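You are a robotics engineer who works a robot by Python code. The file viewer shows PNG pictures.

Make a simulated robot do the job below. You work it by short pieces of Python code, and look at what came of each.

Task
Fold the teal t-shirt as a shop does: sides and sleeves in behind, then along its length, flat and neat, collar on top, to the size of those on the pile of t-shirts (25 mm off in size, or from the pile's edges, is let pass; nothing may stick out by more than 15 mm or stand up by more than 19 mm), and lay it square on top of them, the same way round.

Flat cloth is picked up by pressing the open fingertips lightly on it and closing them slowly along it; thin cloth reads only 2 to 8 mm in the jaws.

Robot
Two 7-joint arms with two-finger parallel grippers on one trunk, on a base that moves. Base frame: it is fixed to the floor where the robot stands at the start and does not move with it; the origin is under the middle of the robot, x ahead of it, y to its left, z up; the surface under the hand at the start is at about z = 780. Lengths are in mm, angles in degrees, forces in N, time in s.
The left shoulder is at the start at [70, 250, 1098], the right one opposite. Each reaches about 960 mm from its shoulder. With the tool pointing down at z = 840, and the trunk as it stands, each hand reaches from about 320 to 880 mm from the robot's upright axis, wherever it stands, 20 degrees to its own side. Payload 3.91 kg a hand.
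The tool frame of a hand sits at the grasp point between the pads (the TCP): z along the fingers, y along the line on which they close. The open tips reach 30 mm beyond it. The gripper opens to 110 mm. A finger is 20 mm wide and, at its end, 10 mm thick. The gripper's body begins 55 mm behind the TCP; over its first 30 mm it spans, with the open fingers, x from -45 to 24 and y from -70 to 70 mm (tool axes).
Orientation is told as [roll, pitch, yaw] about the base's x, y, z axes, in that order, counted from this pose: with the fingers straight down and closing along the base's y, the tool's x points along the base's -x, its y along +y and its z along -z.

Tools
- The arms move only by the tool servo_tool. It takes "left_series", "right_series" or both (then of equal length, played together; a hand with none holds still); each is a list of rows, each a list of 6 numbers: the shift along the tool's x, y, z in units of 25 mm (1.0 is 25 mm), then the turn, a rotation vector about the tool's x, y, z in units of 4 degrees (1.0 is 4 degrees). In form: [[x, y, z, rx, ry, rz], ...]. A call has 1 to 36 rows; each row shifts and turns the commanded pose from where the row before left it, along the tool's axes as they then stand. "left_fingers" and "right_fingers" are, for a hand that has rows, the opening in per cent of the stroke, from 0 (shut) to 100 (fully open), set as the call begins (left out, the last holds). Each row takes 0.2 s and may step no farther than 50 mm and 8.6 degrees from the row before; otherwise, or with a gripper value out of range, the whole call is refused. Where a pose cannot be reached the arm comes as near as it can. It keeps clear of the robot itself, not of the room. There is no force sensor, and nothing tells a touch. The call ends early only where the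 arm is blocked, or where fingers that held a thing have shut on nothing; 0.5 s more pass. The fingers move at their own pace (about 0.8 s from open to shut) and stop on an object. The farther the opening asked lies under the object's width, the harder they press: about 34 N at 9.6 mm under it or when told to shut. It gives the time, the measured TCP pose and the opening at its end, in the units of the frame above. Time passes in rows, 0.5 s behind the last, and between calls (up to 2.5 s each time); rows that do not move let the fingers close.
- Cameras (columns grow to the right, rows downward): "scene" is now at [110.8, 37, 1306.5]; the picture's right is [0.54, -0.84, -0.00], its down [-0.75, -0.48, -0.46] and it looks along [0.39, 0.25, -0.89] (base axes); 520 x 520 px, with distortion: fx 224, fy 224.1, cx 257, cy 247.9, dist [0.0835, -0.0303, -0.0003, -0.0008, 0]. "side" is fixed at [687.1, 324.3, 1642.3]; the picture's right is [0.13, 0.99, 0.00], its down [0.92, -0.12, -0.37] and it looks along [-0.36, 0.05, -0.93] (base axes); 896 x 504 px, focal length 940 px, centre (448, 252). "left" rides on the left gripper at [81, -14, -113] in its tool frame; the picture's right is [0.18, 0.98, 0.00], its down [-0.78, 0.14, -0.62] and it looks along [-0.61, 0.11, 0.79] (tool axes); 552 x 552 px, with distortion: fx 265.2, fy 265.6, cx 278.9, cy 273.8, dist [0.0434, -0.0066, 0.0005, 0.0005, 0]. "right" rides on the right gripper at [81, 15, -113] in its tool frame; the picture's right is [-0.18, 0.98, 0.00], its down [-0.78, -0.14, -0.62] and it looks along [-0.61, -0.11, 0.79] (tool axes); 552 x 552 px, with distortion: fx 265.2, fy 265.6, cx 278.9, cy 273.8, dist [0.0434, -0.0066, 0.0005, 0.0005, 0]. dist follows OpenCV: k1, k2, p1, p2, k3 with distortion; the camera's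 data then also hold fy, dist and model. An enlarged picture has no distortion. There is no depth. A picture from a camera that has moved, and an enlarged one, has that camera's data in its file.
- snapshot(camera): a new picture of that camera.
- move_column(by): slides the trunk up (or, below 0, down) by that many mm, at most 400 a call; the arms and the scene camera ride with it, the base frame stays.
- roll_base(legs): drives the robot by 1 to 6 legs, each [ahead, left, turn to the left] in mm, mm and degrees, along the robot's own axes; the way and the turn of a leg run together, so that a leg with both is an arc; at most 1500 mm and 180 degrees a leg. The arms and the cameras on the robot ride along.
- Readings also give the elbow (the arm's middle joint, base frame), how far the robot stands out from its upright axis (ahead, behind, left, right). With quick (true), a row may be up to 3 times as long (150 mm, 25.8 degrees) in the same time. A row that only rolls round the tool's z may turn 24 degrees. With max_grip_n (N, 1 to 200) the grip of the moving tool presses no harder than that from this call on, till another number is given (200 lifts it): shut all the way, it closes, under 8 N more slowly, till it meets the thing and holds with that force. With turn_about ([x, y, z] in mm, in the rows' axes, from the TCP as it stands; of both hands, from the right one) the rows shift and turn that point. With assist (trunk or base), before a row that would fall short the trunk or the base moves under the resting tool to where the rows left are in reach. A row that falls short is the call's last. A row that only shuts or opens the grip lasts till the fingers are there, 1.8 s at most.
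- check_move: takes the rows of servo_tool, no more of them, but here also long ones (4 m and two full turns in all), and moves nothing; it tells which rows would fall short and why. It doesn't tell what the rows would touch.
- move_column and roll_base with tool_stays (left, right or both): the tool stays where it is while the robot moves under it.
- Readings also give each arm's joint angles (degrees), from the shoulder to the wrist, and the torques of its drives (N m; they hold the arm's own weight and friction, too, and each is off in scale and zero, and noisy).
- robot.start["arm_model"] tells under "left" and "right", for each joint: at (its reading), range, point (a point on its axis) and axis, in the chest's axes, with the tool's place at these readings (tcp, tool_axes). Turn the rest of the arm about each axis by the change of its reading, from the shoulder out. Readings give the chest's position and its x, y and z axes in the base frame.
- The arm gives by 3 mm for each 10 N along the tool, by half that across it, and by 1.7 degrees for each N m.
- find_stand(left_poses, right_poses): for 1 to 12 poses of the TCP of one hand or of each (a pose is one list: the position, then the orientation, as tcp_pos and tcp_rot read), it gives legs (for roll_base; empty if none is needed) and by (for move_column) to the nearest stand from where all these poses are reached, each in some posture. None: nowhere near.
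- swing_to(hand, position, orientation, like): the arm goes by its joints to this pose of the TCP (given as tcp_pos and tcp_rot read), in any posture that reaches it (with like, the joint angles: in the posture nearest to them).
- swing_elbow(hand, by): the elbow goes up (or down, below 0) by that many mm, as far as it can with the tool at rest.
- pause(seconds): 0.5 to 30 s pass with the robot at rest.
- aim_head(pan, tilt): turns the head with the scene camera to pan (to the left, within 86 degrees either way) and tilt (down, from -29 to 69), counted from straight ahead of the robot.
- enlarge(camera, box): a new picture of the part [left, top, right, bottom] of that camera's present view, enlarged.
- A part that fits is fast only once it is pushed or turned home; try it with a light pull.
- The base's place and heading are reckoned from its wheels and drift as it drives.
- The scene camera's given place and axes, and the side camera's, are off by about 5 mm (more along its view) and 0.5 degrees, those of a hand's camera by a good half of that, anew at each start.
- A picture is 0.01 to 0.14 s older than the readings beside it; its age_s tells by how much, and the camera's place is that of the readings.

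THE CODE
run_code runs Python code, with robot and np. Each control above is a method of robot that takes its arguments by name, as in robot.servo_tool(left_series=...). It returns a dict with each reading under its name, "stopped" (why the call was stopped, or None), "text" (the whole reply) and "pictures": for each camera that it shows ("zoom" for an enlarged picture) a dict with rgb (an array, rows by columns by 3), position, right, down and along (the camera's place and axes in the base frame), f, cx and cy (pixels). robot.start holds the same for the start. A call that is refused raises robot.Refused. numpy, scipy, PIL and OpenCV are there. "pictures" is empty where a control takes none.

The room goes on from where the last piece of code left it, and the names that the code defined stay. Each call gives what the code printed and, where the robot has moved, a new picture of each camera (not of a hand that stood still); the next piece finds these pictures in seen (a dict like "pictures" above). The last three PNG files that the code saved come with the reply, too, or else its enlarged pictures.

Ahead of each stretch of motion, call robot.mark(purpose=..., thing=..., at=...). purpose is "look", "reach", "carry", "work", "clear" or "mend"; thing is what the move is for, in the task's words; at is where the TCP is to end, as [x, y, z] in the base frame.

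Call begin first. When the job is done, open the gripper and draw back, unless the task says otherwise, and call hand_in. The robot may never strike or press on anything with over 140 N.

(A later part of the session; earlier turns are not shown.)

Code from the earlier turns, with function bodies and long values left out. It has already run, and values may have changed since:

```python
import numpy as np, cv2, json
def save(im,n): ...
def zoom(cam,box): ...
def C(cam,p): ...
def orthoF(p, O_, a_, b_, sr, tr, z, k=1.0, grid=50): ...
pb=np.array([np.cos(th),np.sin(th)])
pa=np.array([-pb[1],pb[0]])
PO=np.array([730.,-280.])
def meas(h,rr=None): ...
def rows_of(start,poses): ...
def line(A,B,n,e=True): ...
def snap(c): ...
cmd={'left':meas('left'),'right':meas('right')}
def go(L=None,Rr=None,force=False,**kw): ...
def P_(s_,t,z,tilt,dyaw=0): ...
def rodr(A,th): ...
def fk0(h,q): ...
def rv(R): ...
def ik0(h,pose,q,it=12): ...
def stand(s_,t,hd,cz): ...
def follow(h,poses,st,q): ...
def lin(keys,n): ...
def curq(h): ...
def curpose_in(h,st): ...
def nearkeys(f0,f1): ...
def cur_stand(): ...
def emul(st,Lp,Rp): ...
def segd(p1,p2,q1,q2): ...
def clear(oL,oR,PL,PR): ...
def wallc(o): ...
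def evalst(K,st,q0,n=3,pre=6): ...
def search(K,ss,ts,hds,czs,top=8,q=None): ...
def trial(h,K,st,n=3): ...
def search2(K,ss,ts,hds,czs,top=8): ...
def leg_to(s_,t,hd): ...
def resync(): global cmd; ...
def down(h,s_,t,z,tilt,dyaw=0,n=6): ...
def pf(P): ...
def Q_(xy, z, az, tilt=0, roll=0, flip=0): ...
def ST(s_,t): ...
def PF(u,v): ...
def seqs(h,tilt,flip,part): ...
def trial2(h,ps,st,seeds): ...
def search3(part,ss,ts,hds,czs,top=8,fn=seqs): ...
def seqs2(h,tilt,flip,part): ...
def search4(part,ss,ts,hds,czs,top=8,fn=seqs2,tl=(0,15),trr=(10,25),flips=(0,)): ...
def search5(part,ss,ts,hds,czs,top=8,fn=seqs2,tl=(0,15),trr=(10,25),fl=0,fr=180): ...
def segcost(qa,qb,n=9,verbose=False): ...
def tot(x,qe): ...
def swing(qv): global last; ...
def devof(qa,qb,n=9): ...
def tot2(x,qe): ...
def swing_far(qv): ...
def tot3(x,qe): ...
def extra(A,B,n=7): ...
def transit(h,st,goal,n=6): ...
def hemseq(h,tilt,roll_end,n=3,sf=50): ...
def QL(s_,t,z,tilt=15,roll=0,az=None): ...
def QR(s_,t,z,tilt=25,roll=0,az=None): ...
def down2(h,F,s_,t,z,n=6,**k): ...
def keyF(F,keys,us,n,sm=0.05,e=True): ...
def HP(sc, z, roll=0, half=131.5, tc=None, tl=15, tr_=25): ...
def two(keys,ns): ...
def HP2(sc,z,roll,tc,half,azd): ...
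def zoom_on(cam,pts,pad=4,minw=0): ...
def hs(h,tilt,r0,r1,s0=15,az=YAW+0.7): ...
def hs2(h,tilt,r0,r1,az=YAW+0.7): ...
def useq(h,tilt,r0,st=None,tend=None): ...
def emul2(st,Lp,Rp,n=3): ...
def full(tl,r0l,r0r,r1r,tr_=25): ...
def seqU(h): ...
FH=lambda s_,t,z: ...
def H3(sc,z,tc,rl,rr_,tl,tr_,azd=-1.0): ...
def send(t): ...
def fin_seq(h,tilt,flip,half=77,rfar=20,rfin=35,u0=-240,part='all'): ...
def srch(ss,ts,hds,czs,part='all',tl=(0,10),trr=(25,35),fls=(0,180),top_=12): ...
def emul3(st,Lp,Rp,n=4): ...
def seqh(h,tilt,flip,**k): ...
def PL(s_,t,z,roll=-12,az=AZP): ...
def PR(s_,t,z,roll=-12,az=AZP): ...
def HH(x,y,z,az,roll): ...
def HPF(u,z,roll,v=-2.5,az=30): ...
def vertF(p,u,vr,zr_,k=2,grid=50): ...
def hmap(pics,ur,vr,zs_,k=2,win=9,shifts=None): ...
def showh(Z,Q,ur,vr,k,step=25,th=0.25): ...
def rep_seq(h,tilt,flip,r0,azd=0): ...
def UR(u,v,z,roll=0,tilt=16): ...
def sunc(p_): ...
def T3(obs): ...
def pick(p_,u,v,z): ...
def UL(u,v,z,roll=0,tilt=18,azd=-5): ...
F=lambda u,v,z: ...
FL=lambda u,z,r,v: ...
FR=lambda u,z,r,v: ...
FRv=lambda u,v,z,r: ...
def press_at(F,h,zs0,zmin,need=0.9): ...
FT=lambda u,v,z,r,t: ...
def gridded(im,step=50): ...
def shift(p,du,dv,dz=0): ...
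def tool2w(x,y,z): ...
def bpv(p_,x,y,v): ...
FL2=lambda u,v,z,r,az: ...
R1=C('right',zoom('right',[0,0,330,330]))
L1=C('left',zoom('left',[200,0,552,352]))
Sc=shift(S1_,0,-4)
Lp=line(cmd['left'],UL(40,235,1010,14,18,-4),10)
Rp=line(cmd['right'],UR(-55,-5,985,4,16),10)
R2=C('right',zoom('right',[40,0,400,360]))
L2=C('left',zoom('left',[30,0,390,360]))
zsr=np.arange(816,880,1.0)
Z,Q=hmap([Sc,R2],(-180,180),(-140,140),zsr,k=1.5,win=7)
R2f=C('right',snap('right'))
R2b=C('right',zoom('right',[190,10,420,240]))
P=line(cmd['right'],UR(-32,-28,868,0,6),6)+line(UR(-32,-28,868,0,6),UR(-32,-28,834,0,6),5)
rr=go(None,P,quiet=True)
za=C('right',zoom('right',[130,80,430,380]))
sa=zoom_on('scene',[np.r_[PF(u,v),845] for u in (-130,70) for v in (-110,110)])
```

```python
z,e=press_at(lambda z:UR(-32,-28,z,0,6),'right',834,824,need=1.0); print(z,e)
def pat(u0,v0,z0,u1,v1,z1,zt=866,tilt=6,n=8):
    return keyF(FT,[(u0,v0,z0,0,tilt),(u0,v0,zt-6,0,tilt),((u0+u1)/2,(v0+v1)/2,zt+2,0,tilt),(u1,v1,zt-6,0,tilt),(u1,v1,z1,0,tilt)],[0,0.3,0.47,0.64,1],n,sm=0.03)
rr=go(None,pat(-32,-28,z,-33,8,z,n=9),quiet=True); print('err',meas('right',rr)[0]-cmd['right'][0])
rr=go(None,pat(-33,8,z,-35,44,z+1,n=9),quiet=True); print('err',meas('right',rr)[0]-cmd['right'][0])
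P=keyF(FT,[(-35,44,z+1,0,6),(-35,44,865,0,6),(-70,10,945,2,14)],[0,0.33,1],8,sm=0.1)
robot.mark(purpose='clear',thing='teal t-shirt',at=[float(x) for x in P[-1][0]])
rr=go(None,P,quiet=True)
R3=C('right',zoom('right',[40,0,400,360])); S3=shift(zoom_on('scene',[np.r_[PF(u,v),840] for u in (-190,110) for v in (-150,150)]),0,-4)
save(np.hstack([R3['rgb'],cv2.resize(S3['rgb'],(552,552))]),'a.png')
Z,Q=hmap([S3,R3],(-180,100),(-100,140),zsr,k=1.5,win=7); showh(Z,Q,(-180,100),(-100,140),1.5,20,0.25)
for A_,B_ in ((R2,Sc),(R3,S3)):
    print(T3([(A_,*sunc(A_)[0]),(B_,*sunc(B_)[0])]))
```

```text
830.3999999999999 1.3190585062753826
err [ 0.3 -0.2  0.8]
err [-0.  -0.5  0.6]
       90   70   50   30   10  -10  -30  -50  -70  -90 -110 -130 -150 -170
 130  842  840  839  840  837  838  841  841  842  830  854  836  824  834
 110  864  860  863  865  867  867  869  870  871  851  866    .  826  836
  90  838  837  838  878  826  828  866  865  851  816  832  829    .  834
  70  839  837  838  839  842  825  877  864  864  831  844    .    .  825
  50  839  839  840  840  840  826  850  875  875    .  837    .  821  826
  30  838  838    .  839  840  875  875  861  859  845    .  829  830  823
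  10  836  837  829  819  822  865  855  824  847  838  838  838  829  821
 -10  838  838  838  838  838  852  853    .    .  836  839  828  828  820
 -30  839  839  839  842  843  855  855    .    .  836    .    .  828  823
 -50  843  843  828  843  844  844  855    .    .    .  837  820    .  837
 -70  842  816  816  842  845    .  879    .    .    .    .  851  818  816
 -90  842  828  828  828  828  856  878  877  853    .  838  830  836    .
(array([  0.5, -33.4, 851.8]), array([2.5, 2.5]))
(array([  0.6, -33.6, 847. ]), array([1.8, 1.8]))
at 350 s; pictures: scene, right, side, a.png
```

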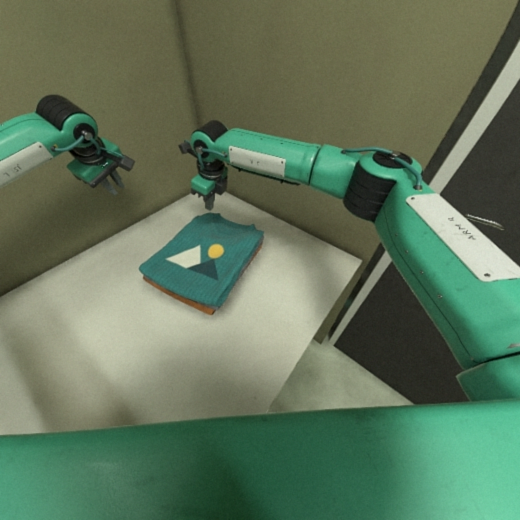

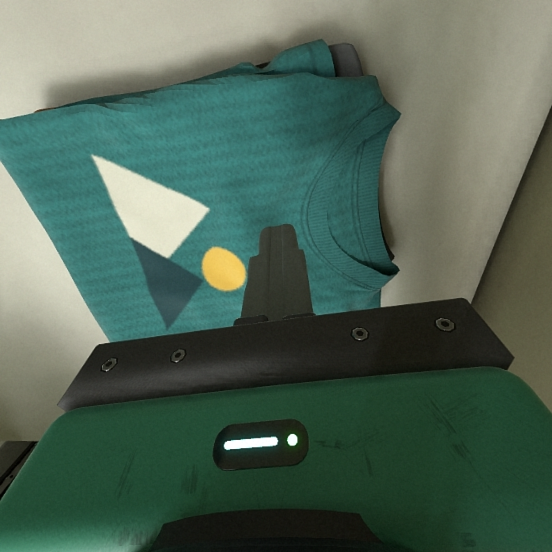

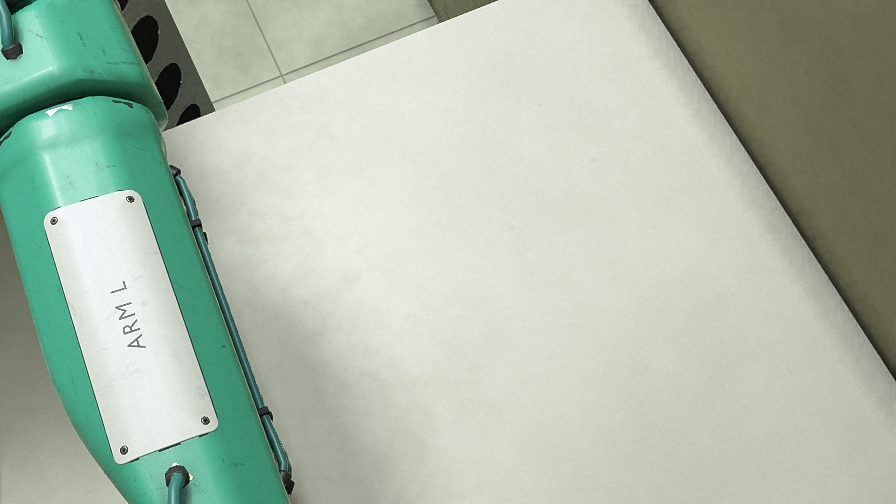

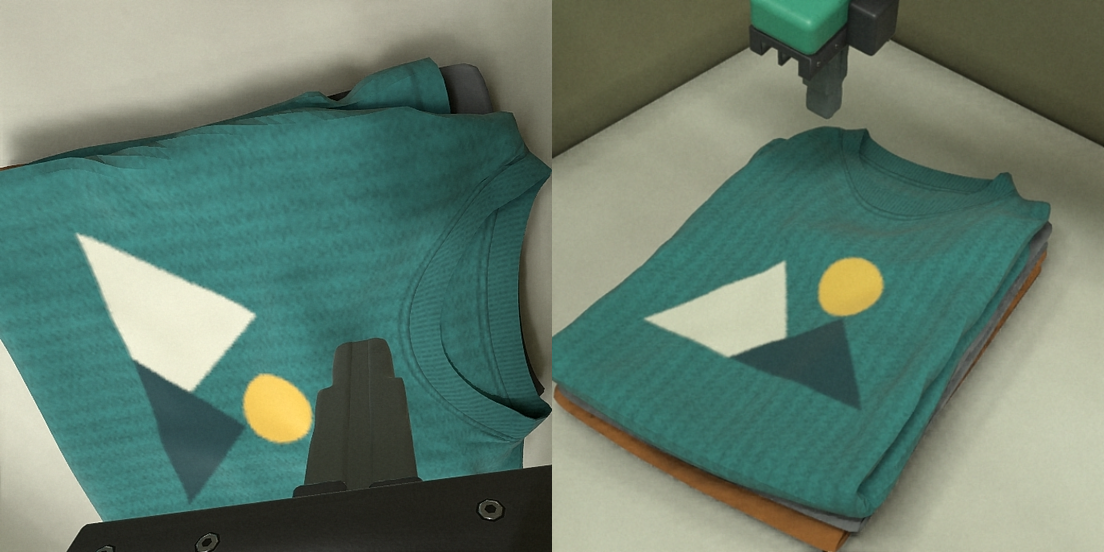

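```python
robot.mark(purpose='look',thing='teal t-shirt (flatness)',at=[float(x) for x in UR(30,-70,1025,8,16)[0]])
P=line(cmd['right'],UR(-80,-70,1025,2,16),7); print(round(wallc(follow('right',P,cur_stand(),curq('right')))))
go(None,P,quiet=True)
def tiles(cam,pts_list): return [zoom_on(cam,[np.r_[PF(u,v),845] for u in ur for v in vr]) for ur,vr in pts_list]
regs=[((-190,10),(-140,140)),((-20,180),(-140,140))]
V1=tiles('right',regs)
go(None,line(cmd['right'],UR(20,-70,1025,8,16),6),quiet=True)
V2=tiles('right',regs)
save(np.vstack([np.hstack([v['rgb'] for v in V1]),np.hstack([v['rgb'] for v in V2])]),'a.png')
def costvol(pics,ur,vr,zs_,k,win):
    f=lambda I:(lambda J:cv2.GaussianBlur(J,(0,0),0.8*k)-cv2.GaussianBlur(J,(0,0),4*k))(np.log(I+5))
    S=[]
    for z in zs_:
        Is=[];Ms=[]
        for p_ in pics:
            im=orthoF(p_,PO,pa,pb,ur,vr,z,k,0).astype(np.float32)
            teal=(im[...,1]>im[...,0]*1.25)|(im[...,0]>150)&(im[...,2]<120)
            Ms.append(cv2.erode((im.sum(2)>0).astype(np.uint8),np.ones((9,9)))>0); Is.append(f(im[...,1]))
        tot=0;n=0
        for i in range(len(pics)):
            for j in range(i+1,len(pics)):
                m=(Ms[i]&Ms[j]).astype(np.float32); g=lambda X:cv2.GaussianBlur(X*m,(0,0),win*k)
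                A=np.clip(Is[i],-.04,.04);B=np.clip(Is[j],-.04,.04)
                tot=tot+m*g(A*B)/np.sqrt(g(A*A)*g(B*B)+1e-12); n=n+m
        S.append(tot/np.maximum(n,1))
    return np.array(S)
def sgm(S,P=0.02,step=3):
    Cc=-S[:,::step,::step].transpose(1,2,0); D=Cc.shape[2]; pen=P*np.minimum(np.abs(np.arange(D)[:,None]-np.arange(D)[None]),25)**1.3
    tot=np.zeros_like(Cc)
    for ax in (0,1):
        for rev in (0,1):
            X=np.moveaxis(Cc,ax,0); X=X[::-1] if rev else X; Lr=np.zeros_like(X); Lr[0]=X[0]
            for i in range(1,len(X)):
                m=(Lr[i-1][:,:,None]+pen[None]).min(1); Lr[i]=X[i]+m-m.min(1,keepdims=True)
            Lr=Lr[::-1] if rev else Lr; tot+=np.moveaxis(Lr,0,ax)
    I=tot.argmin(2); return I,np.take_along_axis(-Cc,I[...,None],2)[...,0]
def heights(A,B,ur,vr,zs_=np.arange(814,876,1.0),k=1.5,win=4):
    S=costvol([A,B],ur,vr,zs_,k,win); I,Q=sgm(S,0.06,3); return zs_[I],Q
Z1,Q1=heights(V1[0],V2[0],(-190,10),(-150,150)); Z2,Q2=heights(V1[1],V2[1],(10,180),(-150,150))
Z=np.hstack([Z2,Z1]); Q=np.hstack([Q2,Q1]); showh(Z,Q,(-190,180),(-150,150),0.5,15,0.3)
col=cv2.applyColorMap(np.clip((Z-815)/50*255,0,255).astype(np.uint8),cv2.COLORMAP_JET)[...,::-1].copy(); col[Q<0.3]=0
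save(cv2.resize(col,None,fx=5,fy=5,interpolation=cv2.INTER_NEAREST),'b.png')
```

```text
80
      172  157  142  127  112   97   82   67   52   37   22    7   -7  -22  -37  -52  -67  -82  -97 -112 -127 -142 -157 -172 -187
 142  838  837  840  841  830  840  837  837  835  834  828  820  814    .    .    .    .    .    .    .    .    .    .    .    .
 127  845  849  852  851  839  846  846  847  847  837  842  842  826  814  814  814  814  814  814  814    .    .    .    .    .
 112  846  850  853  851  848  845  845  845  847  848  849  848  848  848  848  848  849  849  849  844  829  818  815  826  830
  97  844  847  847  842  839  837  837  839  841  841  842  845  846  847  848  848  848  848  848  848  845  840  832  824  852
  82  842  844  843  840  838  835  837  837  837  837  840  842  843  847  849  848  848  848  847  847  842  832  830  820  821
  67  841  844  843  840  837  835  835  838  838  839  839  841  842  847  848  847  846  847  845  840  832  828  824  825  857
  52  839  842  842  839  838  836  836  843  839  839  839  840  842  847  847  846  846  844  839  831  829  823  819    .  864
  37  835  841  841  836  836  836  836  842  843  838  838  841  843  851  851  847  845  837  829  828  827  819  818    .  814
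  22  835  839  839  834  834  834  835  836  837  833  835  839  845  852  852  845  836  831  828  828  826  819  818  857  814
   7  834  839  837  834  833  834  835  836  834  834  835  840  847  853  852  845  833  829  829  829  826  819  818  875  819
  -7  834  838  837  834  834  834  835  838  834  834  835  839  850  853  851  844  834  830  830  832  826  819  818  875  821
 -22  835  838  838  835  835  835  835  838  837  836  835  842  851  852  850  845  837  831  831  832  830  820  819    .  823
 -37  836  840  840  839  838  838  838  838  838  839  839  844  849  851  850  847  844  835  832  832  833  822  820  860  828
 -52  838  841  842  841  840  840  840  843  843  842  842  846  846  850  850  848  845  841  837  834  833  832  833  867  831
 -67  838  842  843  841  839  839  839  840  842  843  843  846  847  850  852  849  848  843  840  837  835  832  830  836  831
 -82  838  842  845  842  839  838  838  837  840  842  842  824  846  848  852  833  849  833  845  842  838  834  832  826  827
 -97  838  841  845  842  840  838  837  839  840    .    .    .    .  846  874    .    .    .  848  846  841  834  829    .  814
-112  838  841  847  846  844  844  844  844  840    .    .    .    .  846  861    .    .    .    .  846  842  833  828  825  814
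-127  840  844  850  850  850  849  850  850  834    .    .    .  850  843  847  843    .    .    .  844  841  832  825  826  814
-142  838  847  851  853  857  860  858  865    .    .  869    .    .    .    .    .  867    .    .  833  831  828  821  814  817
at 354 s; pictures: scene, right, side, a.png, b.png
```

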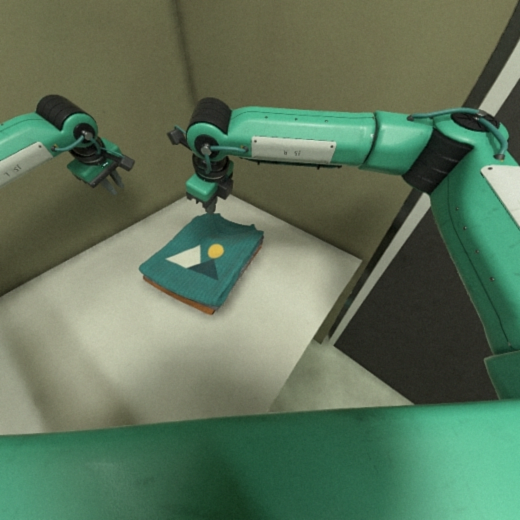

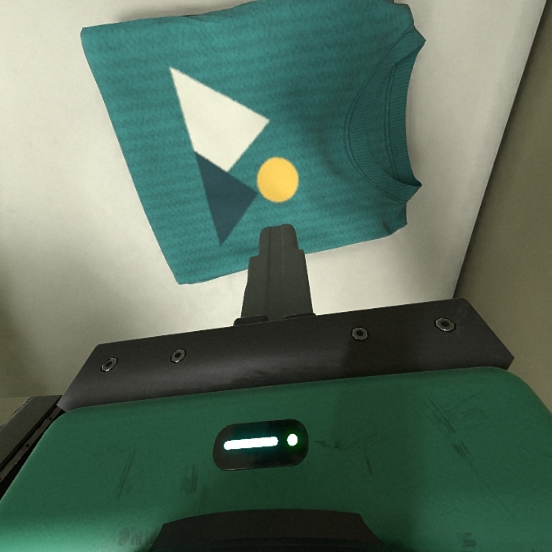

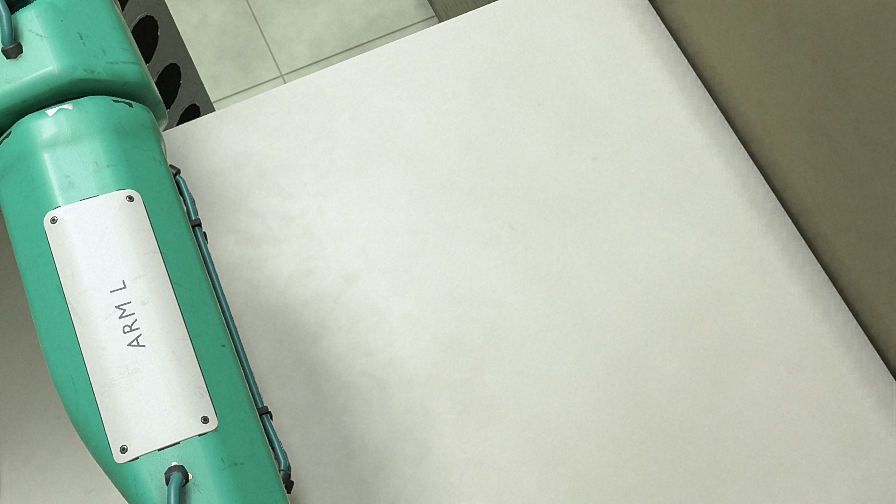

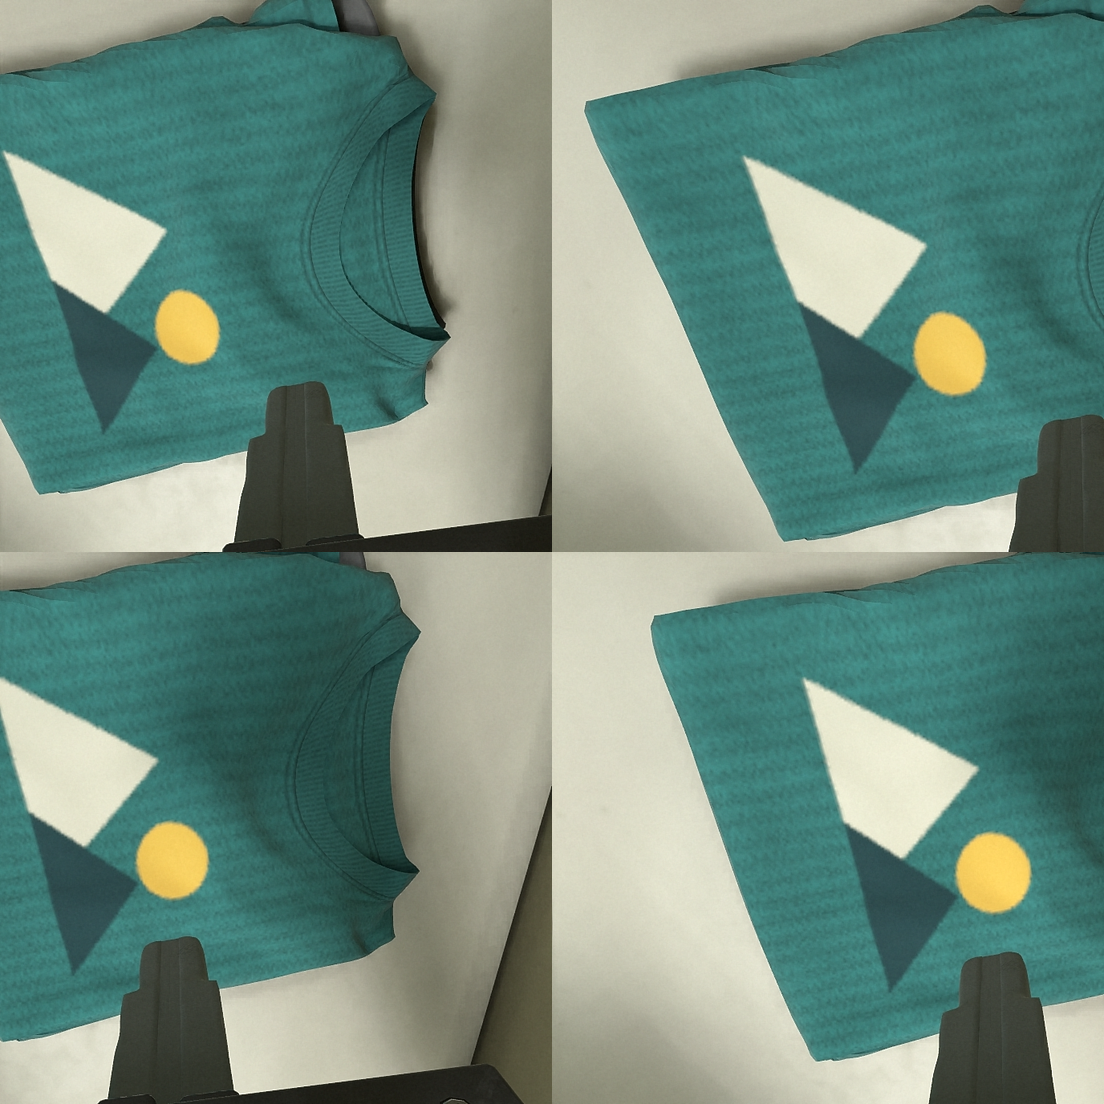

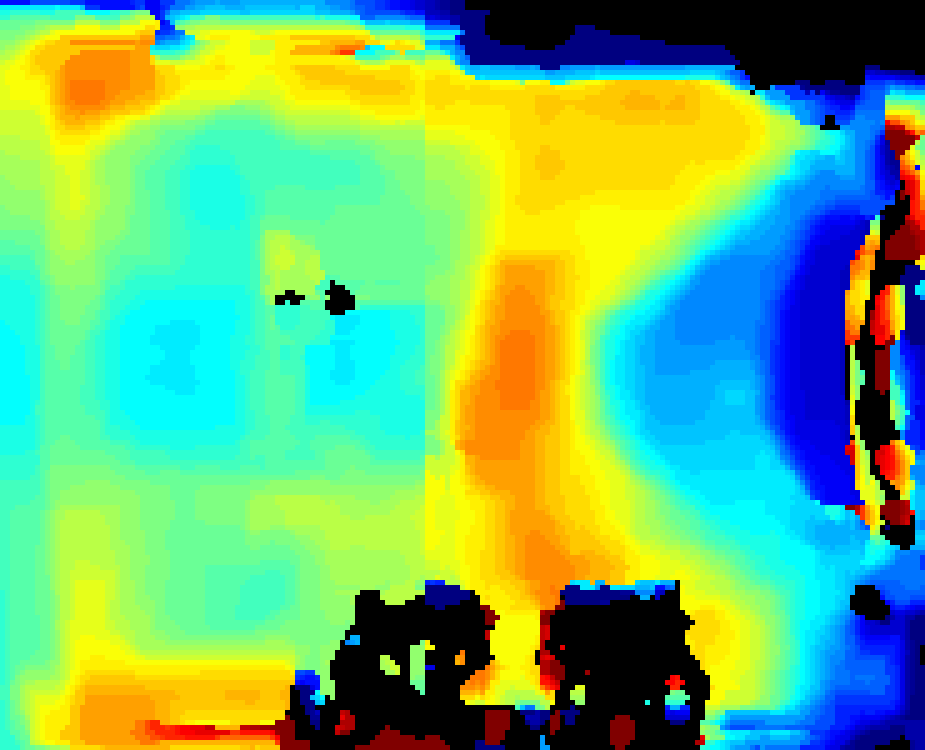

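```python
Lp=keyF(FL2,[(40,235,1010,14,-4),(-70,150,950,6,-5),(-148,88,856,0,-6)],[0,0.52,1],12,sm=0.15)+line(UL(-148,88,856,0,18,-6),UL(-148,88,819,0,18,-6),4)
Rp=line(cmd['right'],UR(90,-200,1030,12,16),10); Rp=Rp+[Rp[-1]]*(len(Lp)-len(Rp))
t=go(Lp+[UL(-148,107,814,0,18,-6)],Rp+[Rp[-1]],check=True); print(t,round(wallc(follow('right',Rp,cur_stand(),curq('right')))))
assert 'every row' in t
robot.mark(purpose='work',thing='teal t-shirt (far shoulder drawn out square)',at=[float(x) for x in UL(-148,106,817,0,18,-6)[0]])
rr=go(Lp,Rp,lf=0)
zl=C('left',zoom('left',[150,60,450,360])); save(zl['rgb'],'a.png')
```

```text
every row is in reach 58
t 358.2 stopped None chest [114.5, -69.5, 1162.0] base [112.5, -67.3, -30.4]
left tcp [ 880.9 -366.3  855. ] [0.1, -18.2, 24.1] w 0.0 edge s,t,z [-353.1  144.2] 823.4 err [ 0.5 -2.2  4.4]
    q [79.5, 5.9, -88.2, 39.8, -115.8, 82.3, -88.9] tq [21.49, 2.18, 4.72, -0.86, 0.25, -0.45, -0.07] elb [648.0, -66.0, 1090.1]
right tcp [ 510.1 -296.2 1061.6] [12.5, 15.7, -146.9] w 0.0 edge s,t,z [-183.5 -189.1] 1030.7 err [ 0.4 -0.5  0.7]
    q [102.6, 23.5, -88.9, 122.6, -96.5, 84.0, 38.7] tq [23.84, 0.75, 4.12, -4.24, -0.34, 0.09, -0.15] elb [290.9, -624.0, 1243.8]
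at 358 s; pictures: scene, right, left, side, a.png
```

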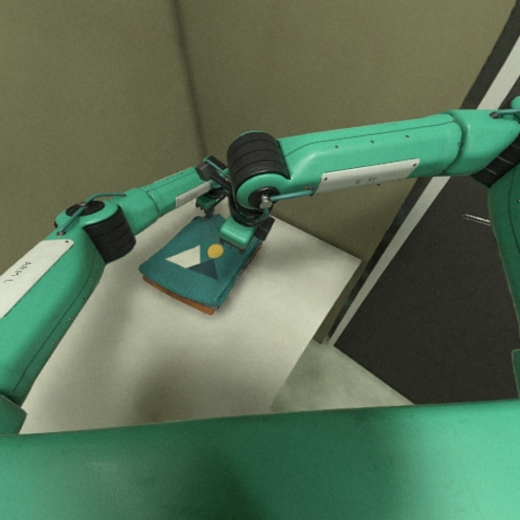

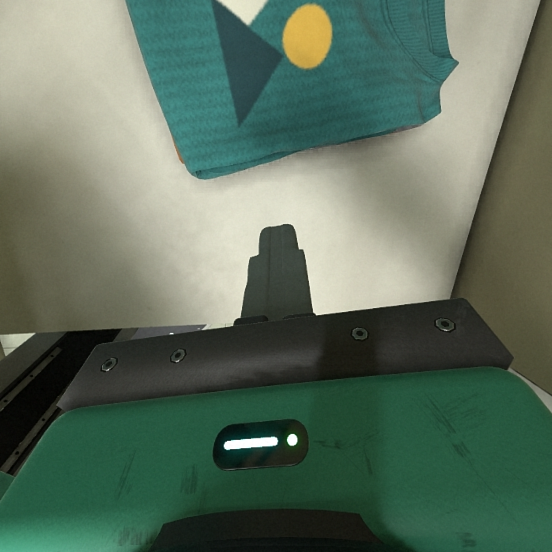

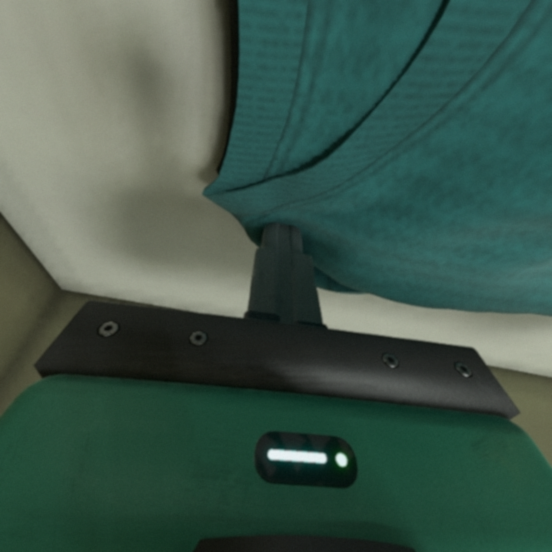

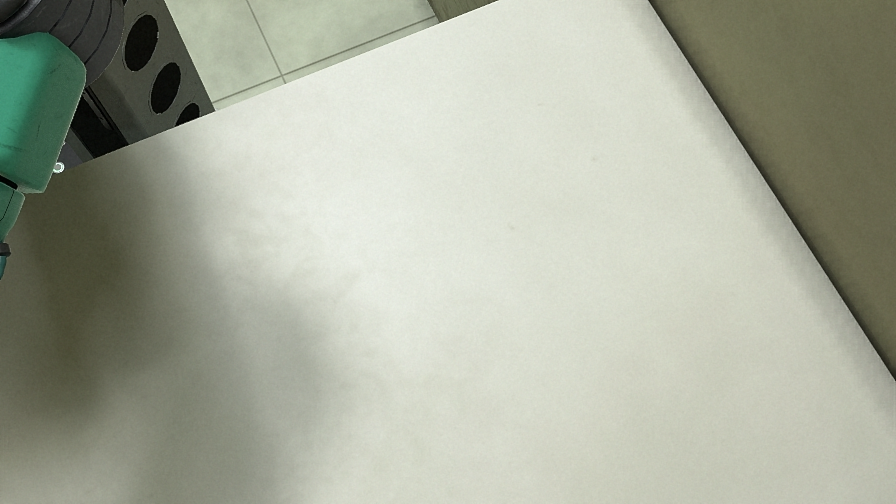

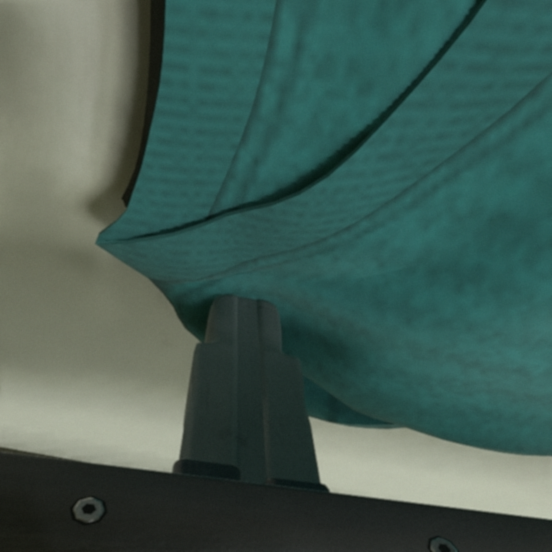

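```python
P=[UL(-148,88,821.5,0,18,-6)]+line(UL(-148,88,821.5,0,18,-6),UL(-148,105,820.5,0,18,-6),5,False)
rr=go(P,None,quiet=True); print(meas('left',rr)[0]-cmd['left'][0])
P=keyF(FL2,[(-148,105,820.5,0,-6),(-147,105,858,0,-6),(-90,150,985,6,-5)],[0,0.27,1],9,sm=0.1)
robot.mark(purpose='clear',thing='teal t-shirt',at=[float(x) for x in P[-1][0]])
rr=go(P,None)
L3=C('left',snap('left')); R4=C('right',snap('right'))
i1=orthoF(L3,PO,pa,pb,(-210,20),(30,170),832,4,20); i2=orthoF(R4,PO,pa,pb,(-210,20),(-170,-30),832,4,20)
save(np.vstack([i1,i2]),'a.png'); print(pf(L3['position']),L3['position'][2],pf(R4['position']),R4['position'][2])
```

```text
[-1.4 -2.9  2.7]
t 362.2 stopped None chest [115.9, -69.3, 1161.3] base [112.5, -67.3, -30.4]
left tcp [ 904.1 -279.8 1016.6] [-6.0, -17.9, 26.7] w 0.0 edge s,t,z [-280.5  192.2] 985.1 err [0.4 0.  0.2]
    q [89.3, 24.3, -82.2, 64.2, -112.5, 92.0, -85.7] tq [26.38, 2.39, 7.91, -0.85, -0.33, -0.2, -0.14] elb [692.9, 52.0, 1160.1]
right tcp [ 511.1 -295.8 1061.4] [12.5, 15.6, -146.9] w 0.0 edge s,t,z [-183.4 -188.1] 1030.5 err [ 1.4 -0.1  0.5]
    q [102.7, 23.5, -88.8, 122.6, -96.4, 84.1, 38.7] tq [24.3, 0.8, 4.11, -4.18, -0.33, 0.23, -0.12] elb [290.1, -623.9, 1244.1]
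[-84.5  38.8] 1099.11897 [ 109.3 -149.6] 1190.83456
at 362 s; pictures: scene, left, side, a.png
```

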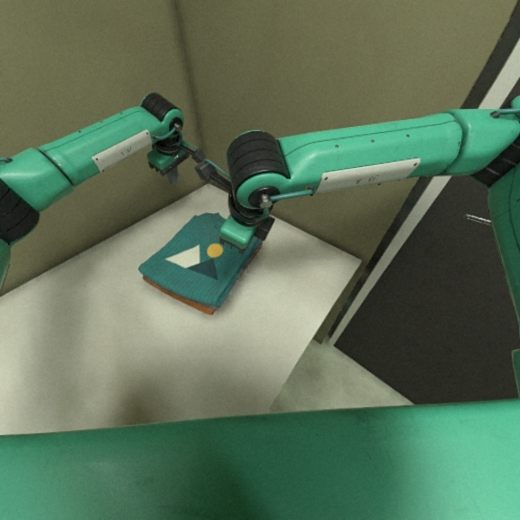

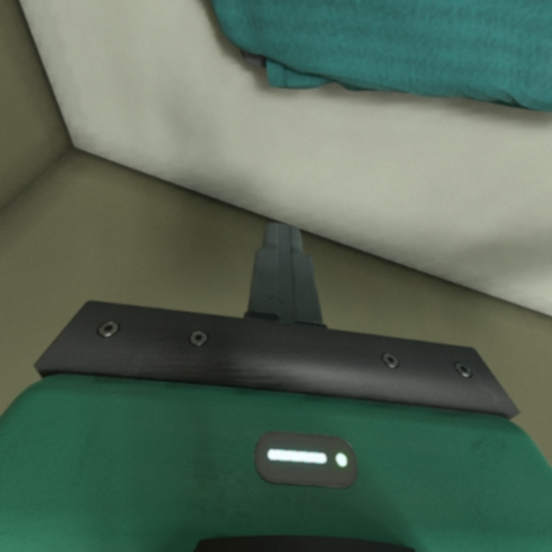

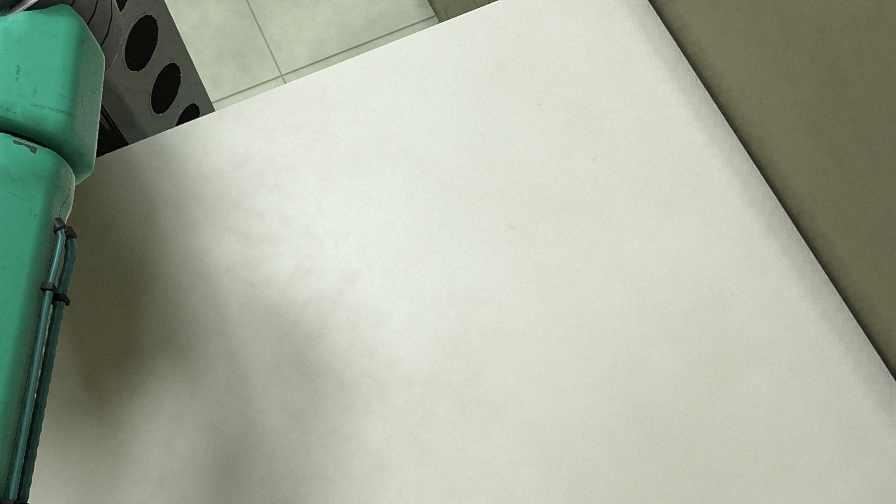

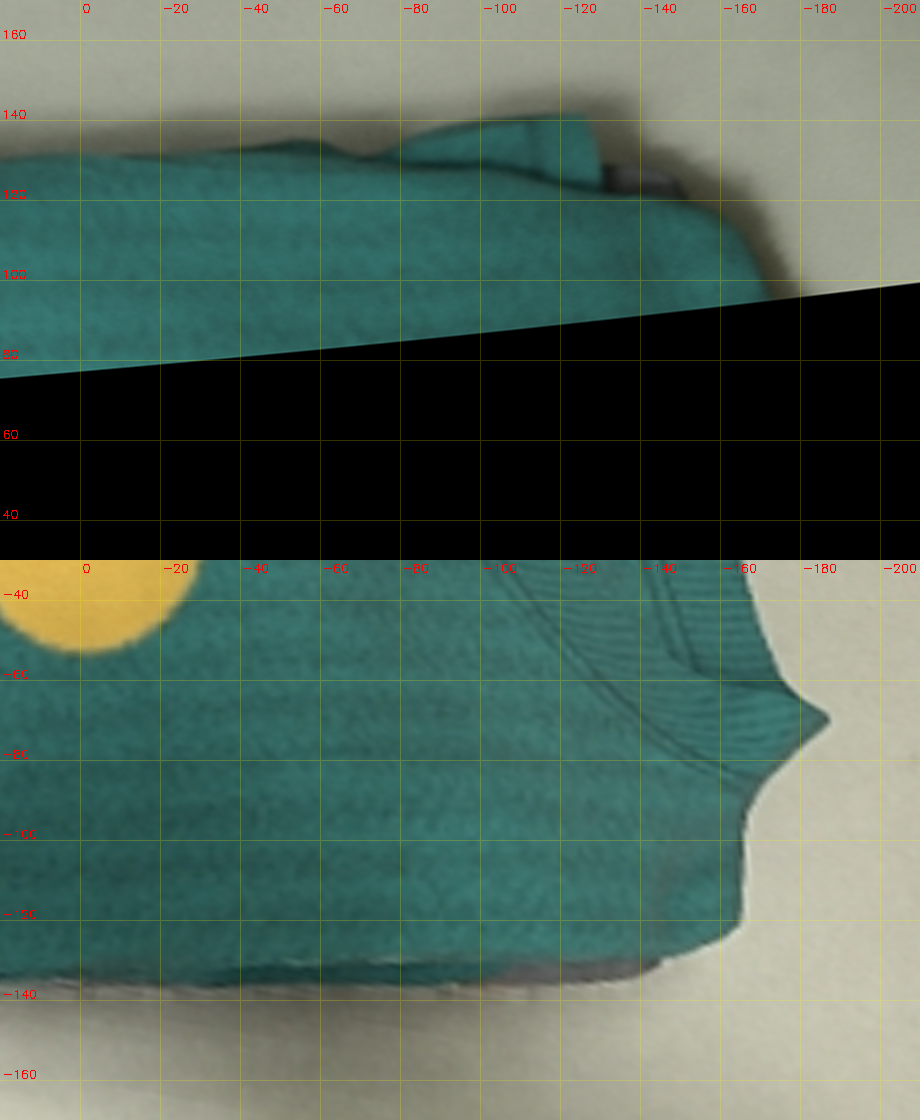

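```python
R5=C('right',zoom('right',[130,0,470,340]))
save(orthoF(R5,PO,pa,pb,(-210,200),(-170,-20),830,3,20),'a.png')
L4=C('left',zoom('left',[190,0,370,180])); save(L4['rgb'],'b.png')
S4=zoom_on('scene',[np.r_[PF(u,v),835] for u in (-190,-60) for v in (50,160)]); save(S4['rgb'],'c.png')
```

```text
at 362 s; pictures: a.png, b.png, c.png
```

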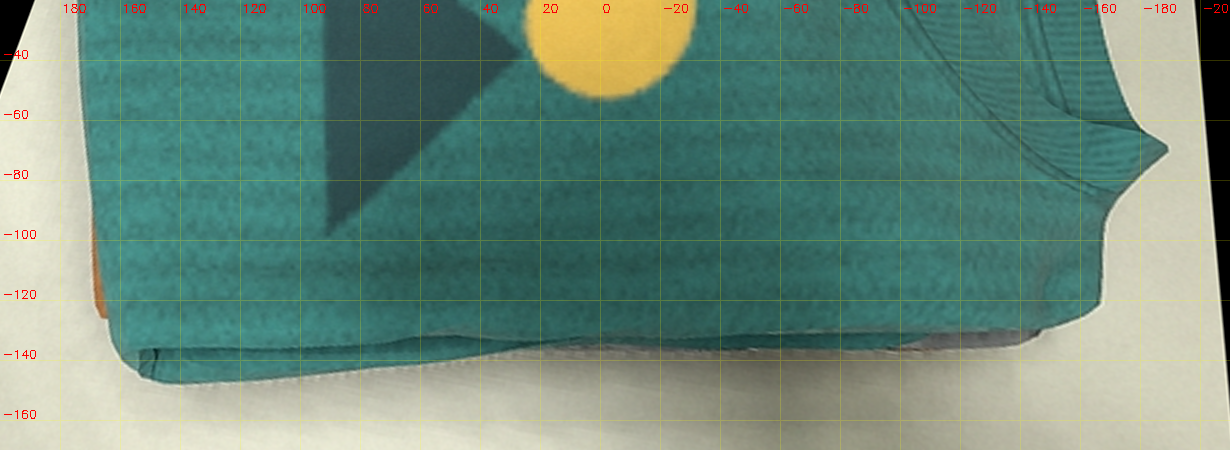

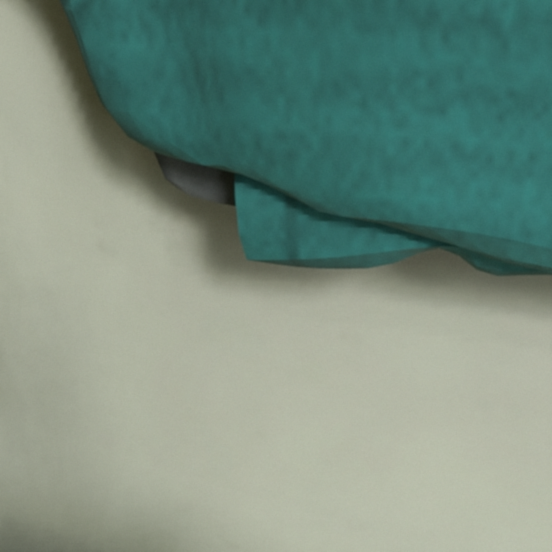

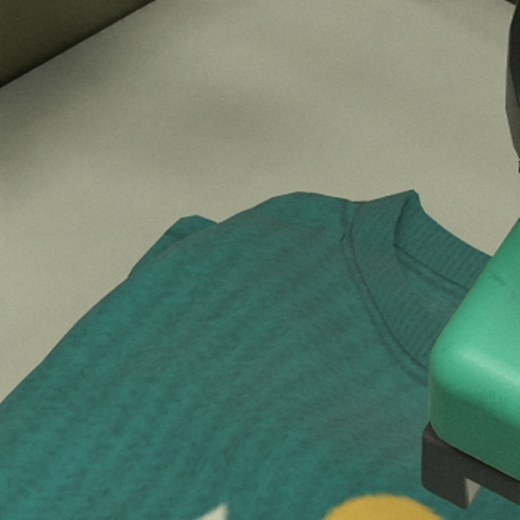

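```python
for roll,tilt,azd in ((-3,18,-10),(0,18,-8),(-5,22,-10),(-3,24,-8),(-6,26,-12)):
    P=line(cmd['left'],UL(-164,99,850,roll,tilt,azd),7)+line(UL(-164,99,850,roll,tilt,azd),UL(-164,99,819,roll,tilt,azd),3)
    o=follow('left',P,cur_stand(),curq('left'))
    print(roll,tilt,azd,robot.check_move(left_series=rows_of(cmd['left'],P))['text'][:120],np.round(o[-1][0]),round(o[-1][1],1))
print('corner L3/S4:',T3([(L4,127,135),(shift(S4,0,-8),300,192)]),T3([(L4,245,260),(shift(S4,0,-8),195,215)]))
```

```text
-3 18 -10 every row is in reach [  79.   -3.  -88.   21. -115.   80. -103.] 0.2
0 18 -8 every row is in reach [  79.    1.  -87.   28. -116.   79.  -97.] 0.1
-5 22 -10 every row is in reach [  79.   -4.  -90.   21. -117.   80. -102.] 0.2
-3 24 -8 every row is in reach [  79.   -1.  -90.   27. -119.   80.  -96.] 0.1
-6 26 -12 every row is in reach [  79.   -3.  -92.   26. -120.   80. -100.] 0.1
corner L3/S4: (array([-161. ,  113.5,  834.6]), array([4., 4.])) (array([-126.1,  135.9,  841. ]), array([3., 3.]))
at 362 s; pictures: scene, side
```

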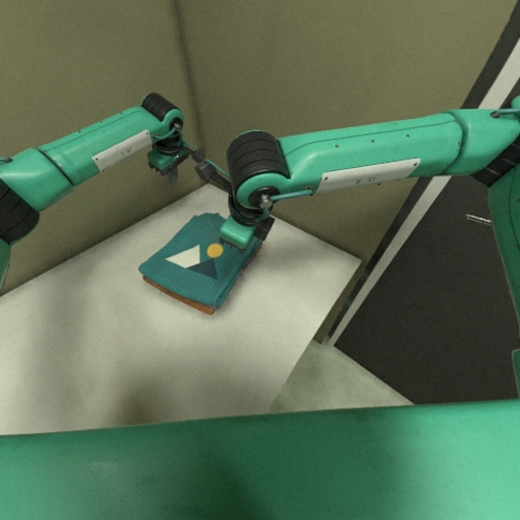

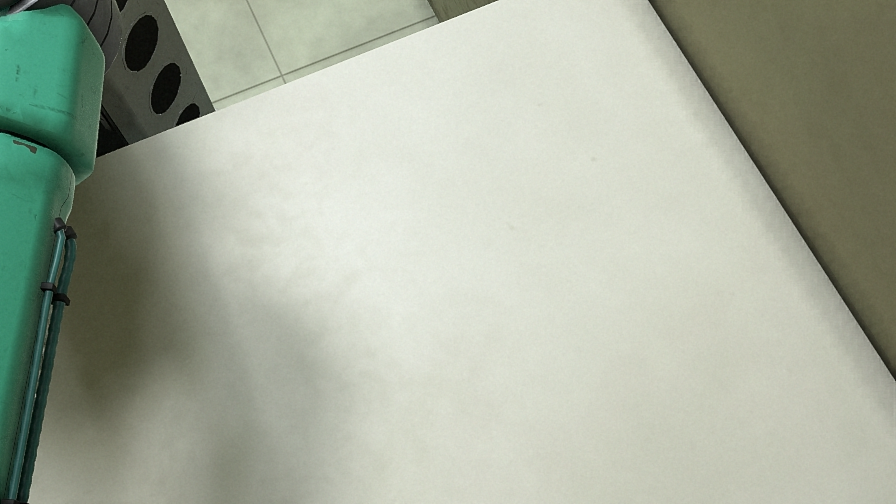

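```python
FLs=lambda u,v,z,r=-3: UL(u,v,z,r,22,-8)
P=line(cmd['left'],FLs(-163,99,852),7)+line(FLs(-163,99,852),FLs(-163,99,821),4)
robot.mark(purpose='mend',thing='teal t-shirt (far shoulder turned up to reach the hem corner)',at=[float(x) for x in P[-1][0]])
rr=go(P,None,lf=26)
zl=C('left',zoom('left',[190,140,390,340])); save(np.clip((zl['rgb']/255.)**0.7*255,0,255).astype(np.uint8),'a.png')
S4=zoom_on('scene',[np.r_[PF(u,v),835] for u in (-190,-100) for v in (70,150)]); save(S4['rgb'],'c.png')
```

```text
t 364.8 stopped None chest [115.3, -69.8, 1161.1] base [112.5, -67.3, -30.4]
left tcp [ 896.6 -375.7  854.2] [3.2, -22.0, 20.7] w 28.9 edge s,t,z [-365.   158.4] 822.7 err [ 0.6 -1.8  1.7]
    q [80.0, -0.4, -90.1, 28.1, -117.3, 81.0, -95.9] tq [26.71, 1.32, 4.23, -0.91, -0.09, -0.36, -0.1] elb [625.8, -105.0, 1092.0]
right tcp [ 510.  -296.1 1061.3] [12.5, 15.6, -146.9] w 0.0 edge s,t,z [-183.4 -189.3] 1030.4 err [ 0.3 -0.4  0.4]
    q [102.7, 23.5, -88.8, 122.7, -96.4, 84.1, 38.8] tq [23.78, 1.2, 4.1, -4.12, -0.37, 0.13, -0.13] elb [291.0, -624.1, 1243.9]
at 365 s; pictures: scene, left, side, a.png, c.png
```

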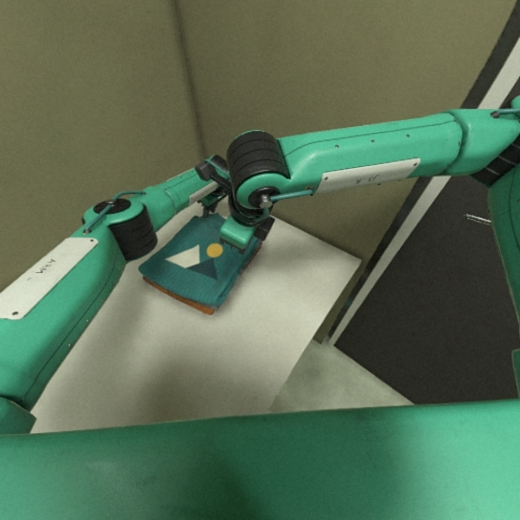

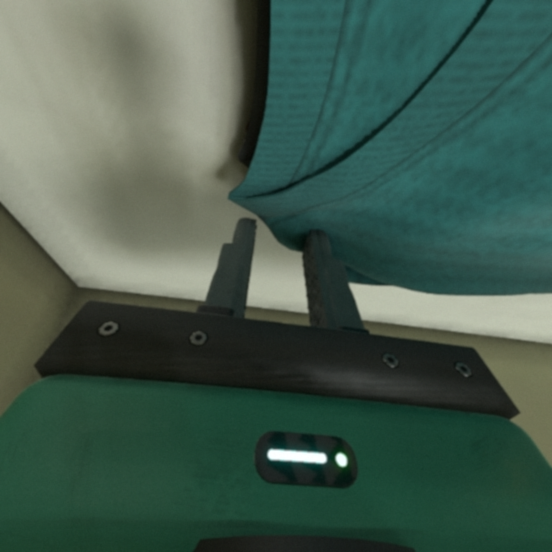

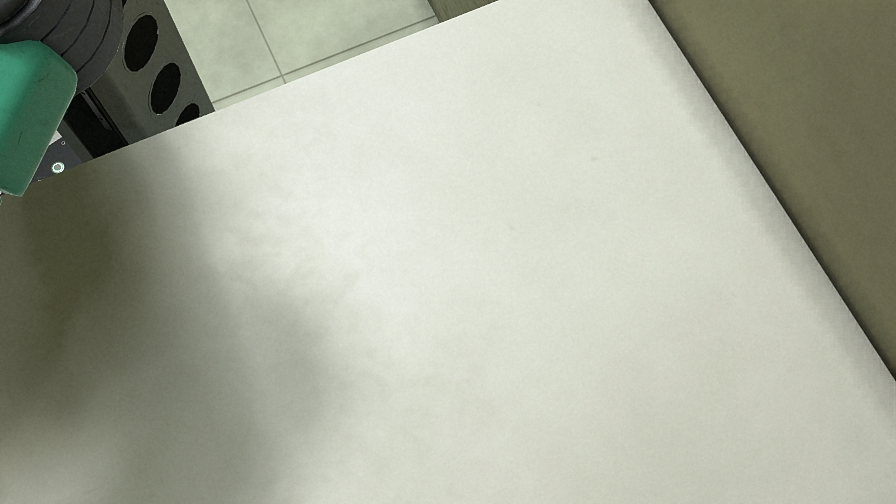

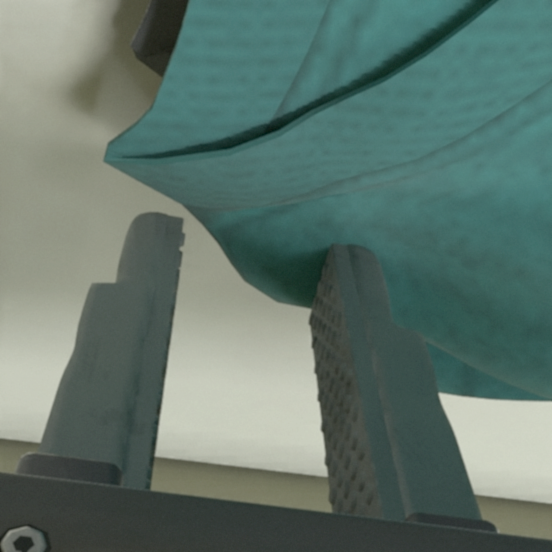

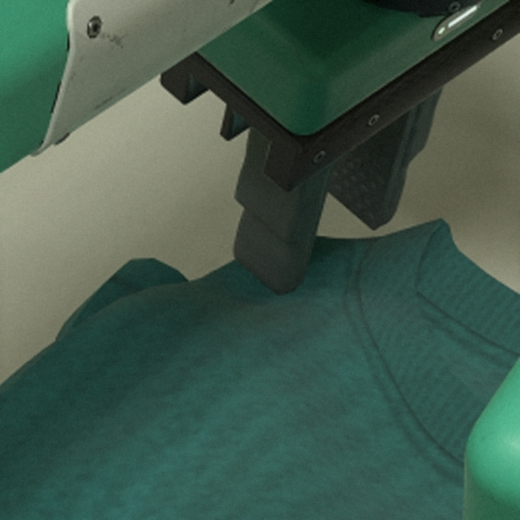

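```python
go(line(cmd['left'],FLs(-156,99,821.3,-4),2,False),None,lf=14,max_grip_n=20,quiet=True)
rr=go(line(cmd['left'],FLs(-149,99,821.5,-4),2,False)+[FLs(-149,99,821.5,-4)]*4,None,lf=0,max_grip_n=20,quiet=True); print(rr['left_grip_width'])
rr=go(line(cmd['left'],UL(-136,97,858,4,20,-7),4),None,max_grip_n=200)
zl=C('left',zoom('left',[170,120,410,360])); S4=zoom_on('scene',[np.r_[PF(u,v),845] for u in (-190,-70) for v in (40,150)])
save(np.hstack([np.clip((zl['rgb']/255.)**0.7*255,0,255).astype(np.uint8),cv2.resize(S4['rgb'],(552,552))]),'a.png')
```

```text
0.0
t 368.8 stopped None chest [115.8, -69.6, 1161.0] base [112.5, -67.3, -30.4]
left tcp [ 880.6 -347.1  889.5] [-4.2, -19.7, 24.5] w 0.0 edge s,t,z [-336.8  150.7] 858.0 err [ 0.3  0.5 -0. ]
    q [81.6, 13.7, -88.0, 54.1, -117.0, 82.9, -83.4] tq [26.73, 2.65, 7.16, -0.38, -0.3, -0.15, -0.08] elb [672.1, -17.0, 1105.0]
right tcp [ 510.8 -295.6 1061.5] [12.4, 15.6, -147.0] w 0.0 edge s,t,z [-183.1 -188.4] 1030.6 err [1.1 0.1 0.6]
    q [102.7, 23.5, -88.8, 122.6, -96.4, 84.1, 38.8] tq [24.79, 0.67, 4.1, -4.27, -0.34, 0.24, -0.1] elb [290.2, -624.1, 1243.9]
at 369 s; pictures: scene, left, side, a.png
```

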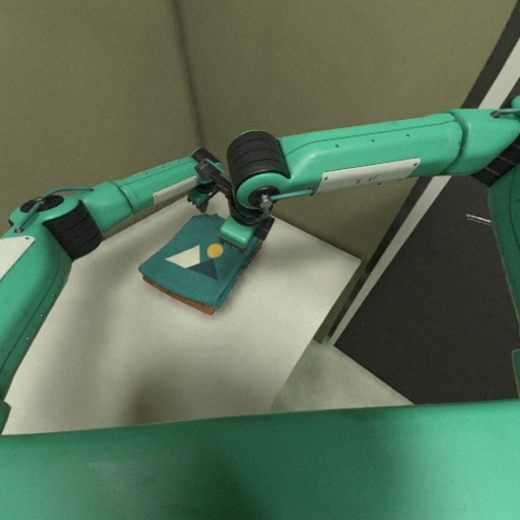

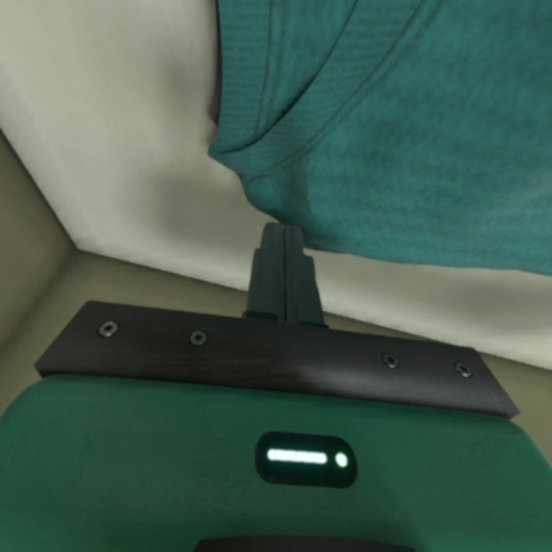

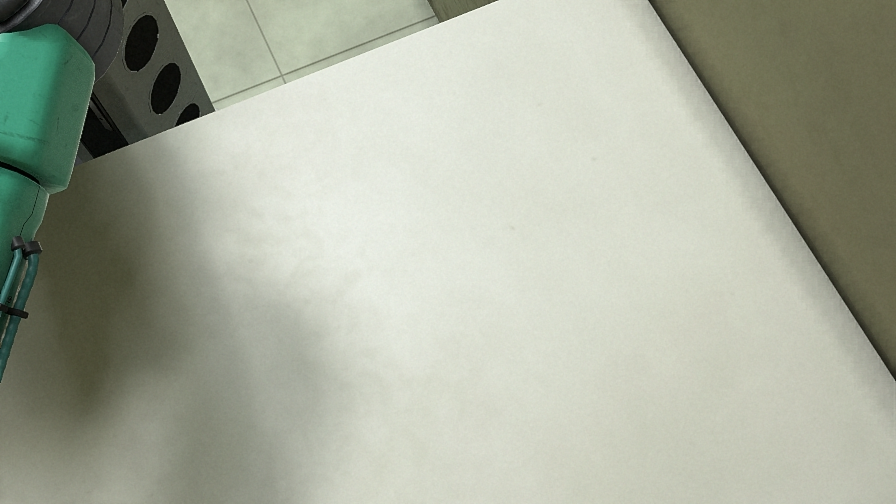

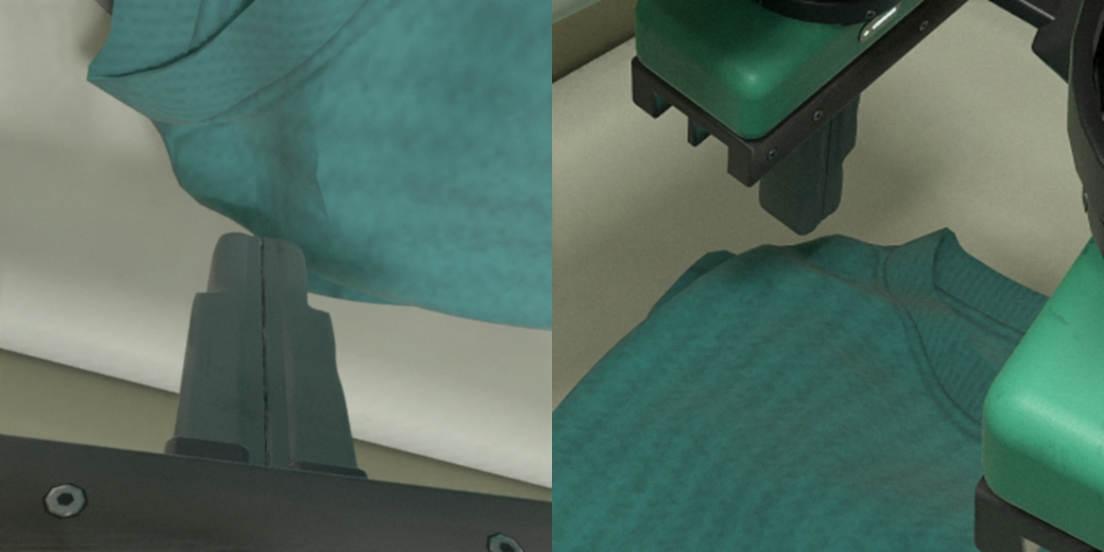

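```python
L5=C('left',zoom('left',[170,90,410,330]))
save(gridded(np.clip((L5['rgb']/255.)**0.7*255,0,255).astype(np.uint8)),'a.png'); save(gridded(S4['rgb']),'b.png')
save(orthoF(L5,PO,pa,pb,(-210,-60),(40,160),826,5,20),'c.png')
```

```text
at 369 s; pictures: a.png, b.png, c.png
```

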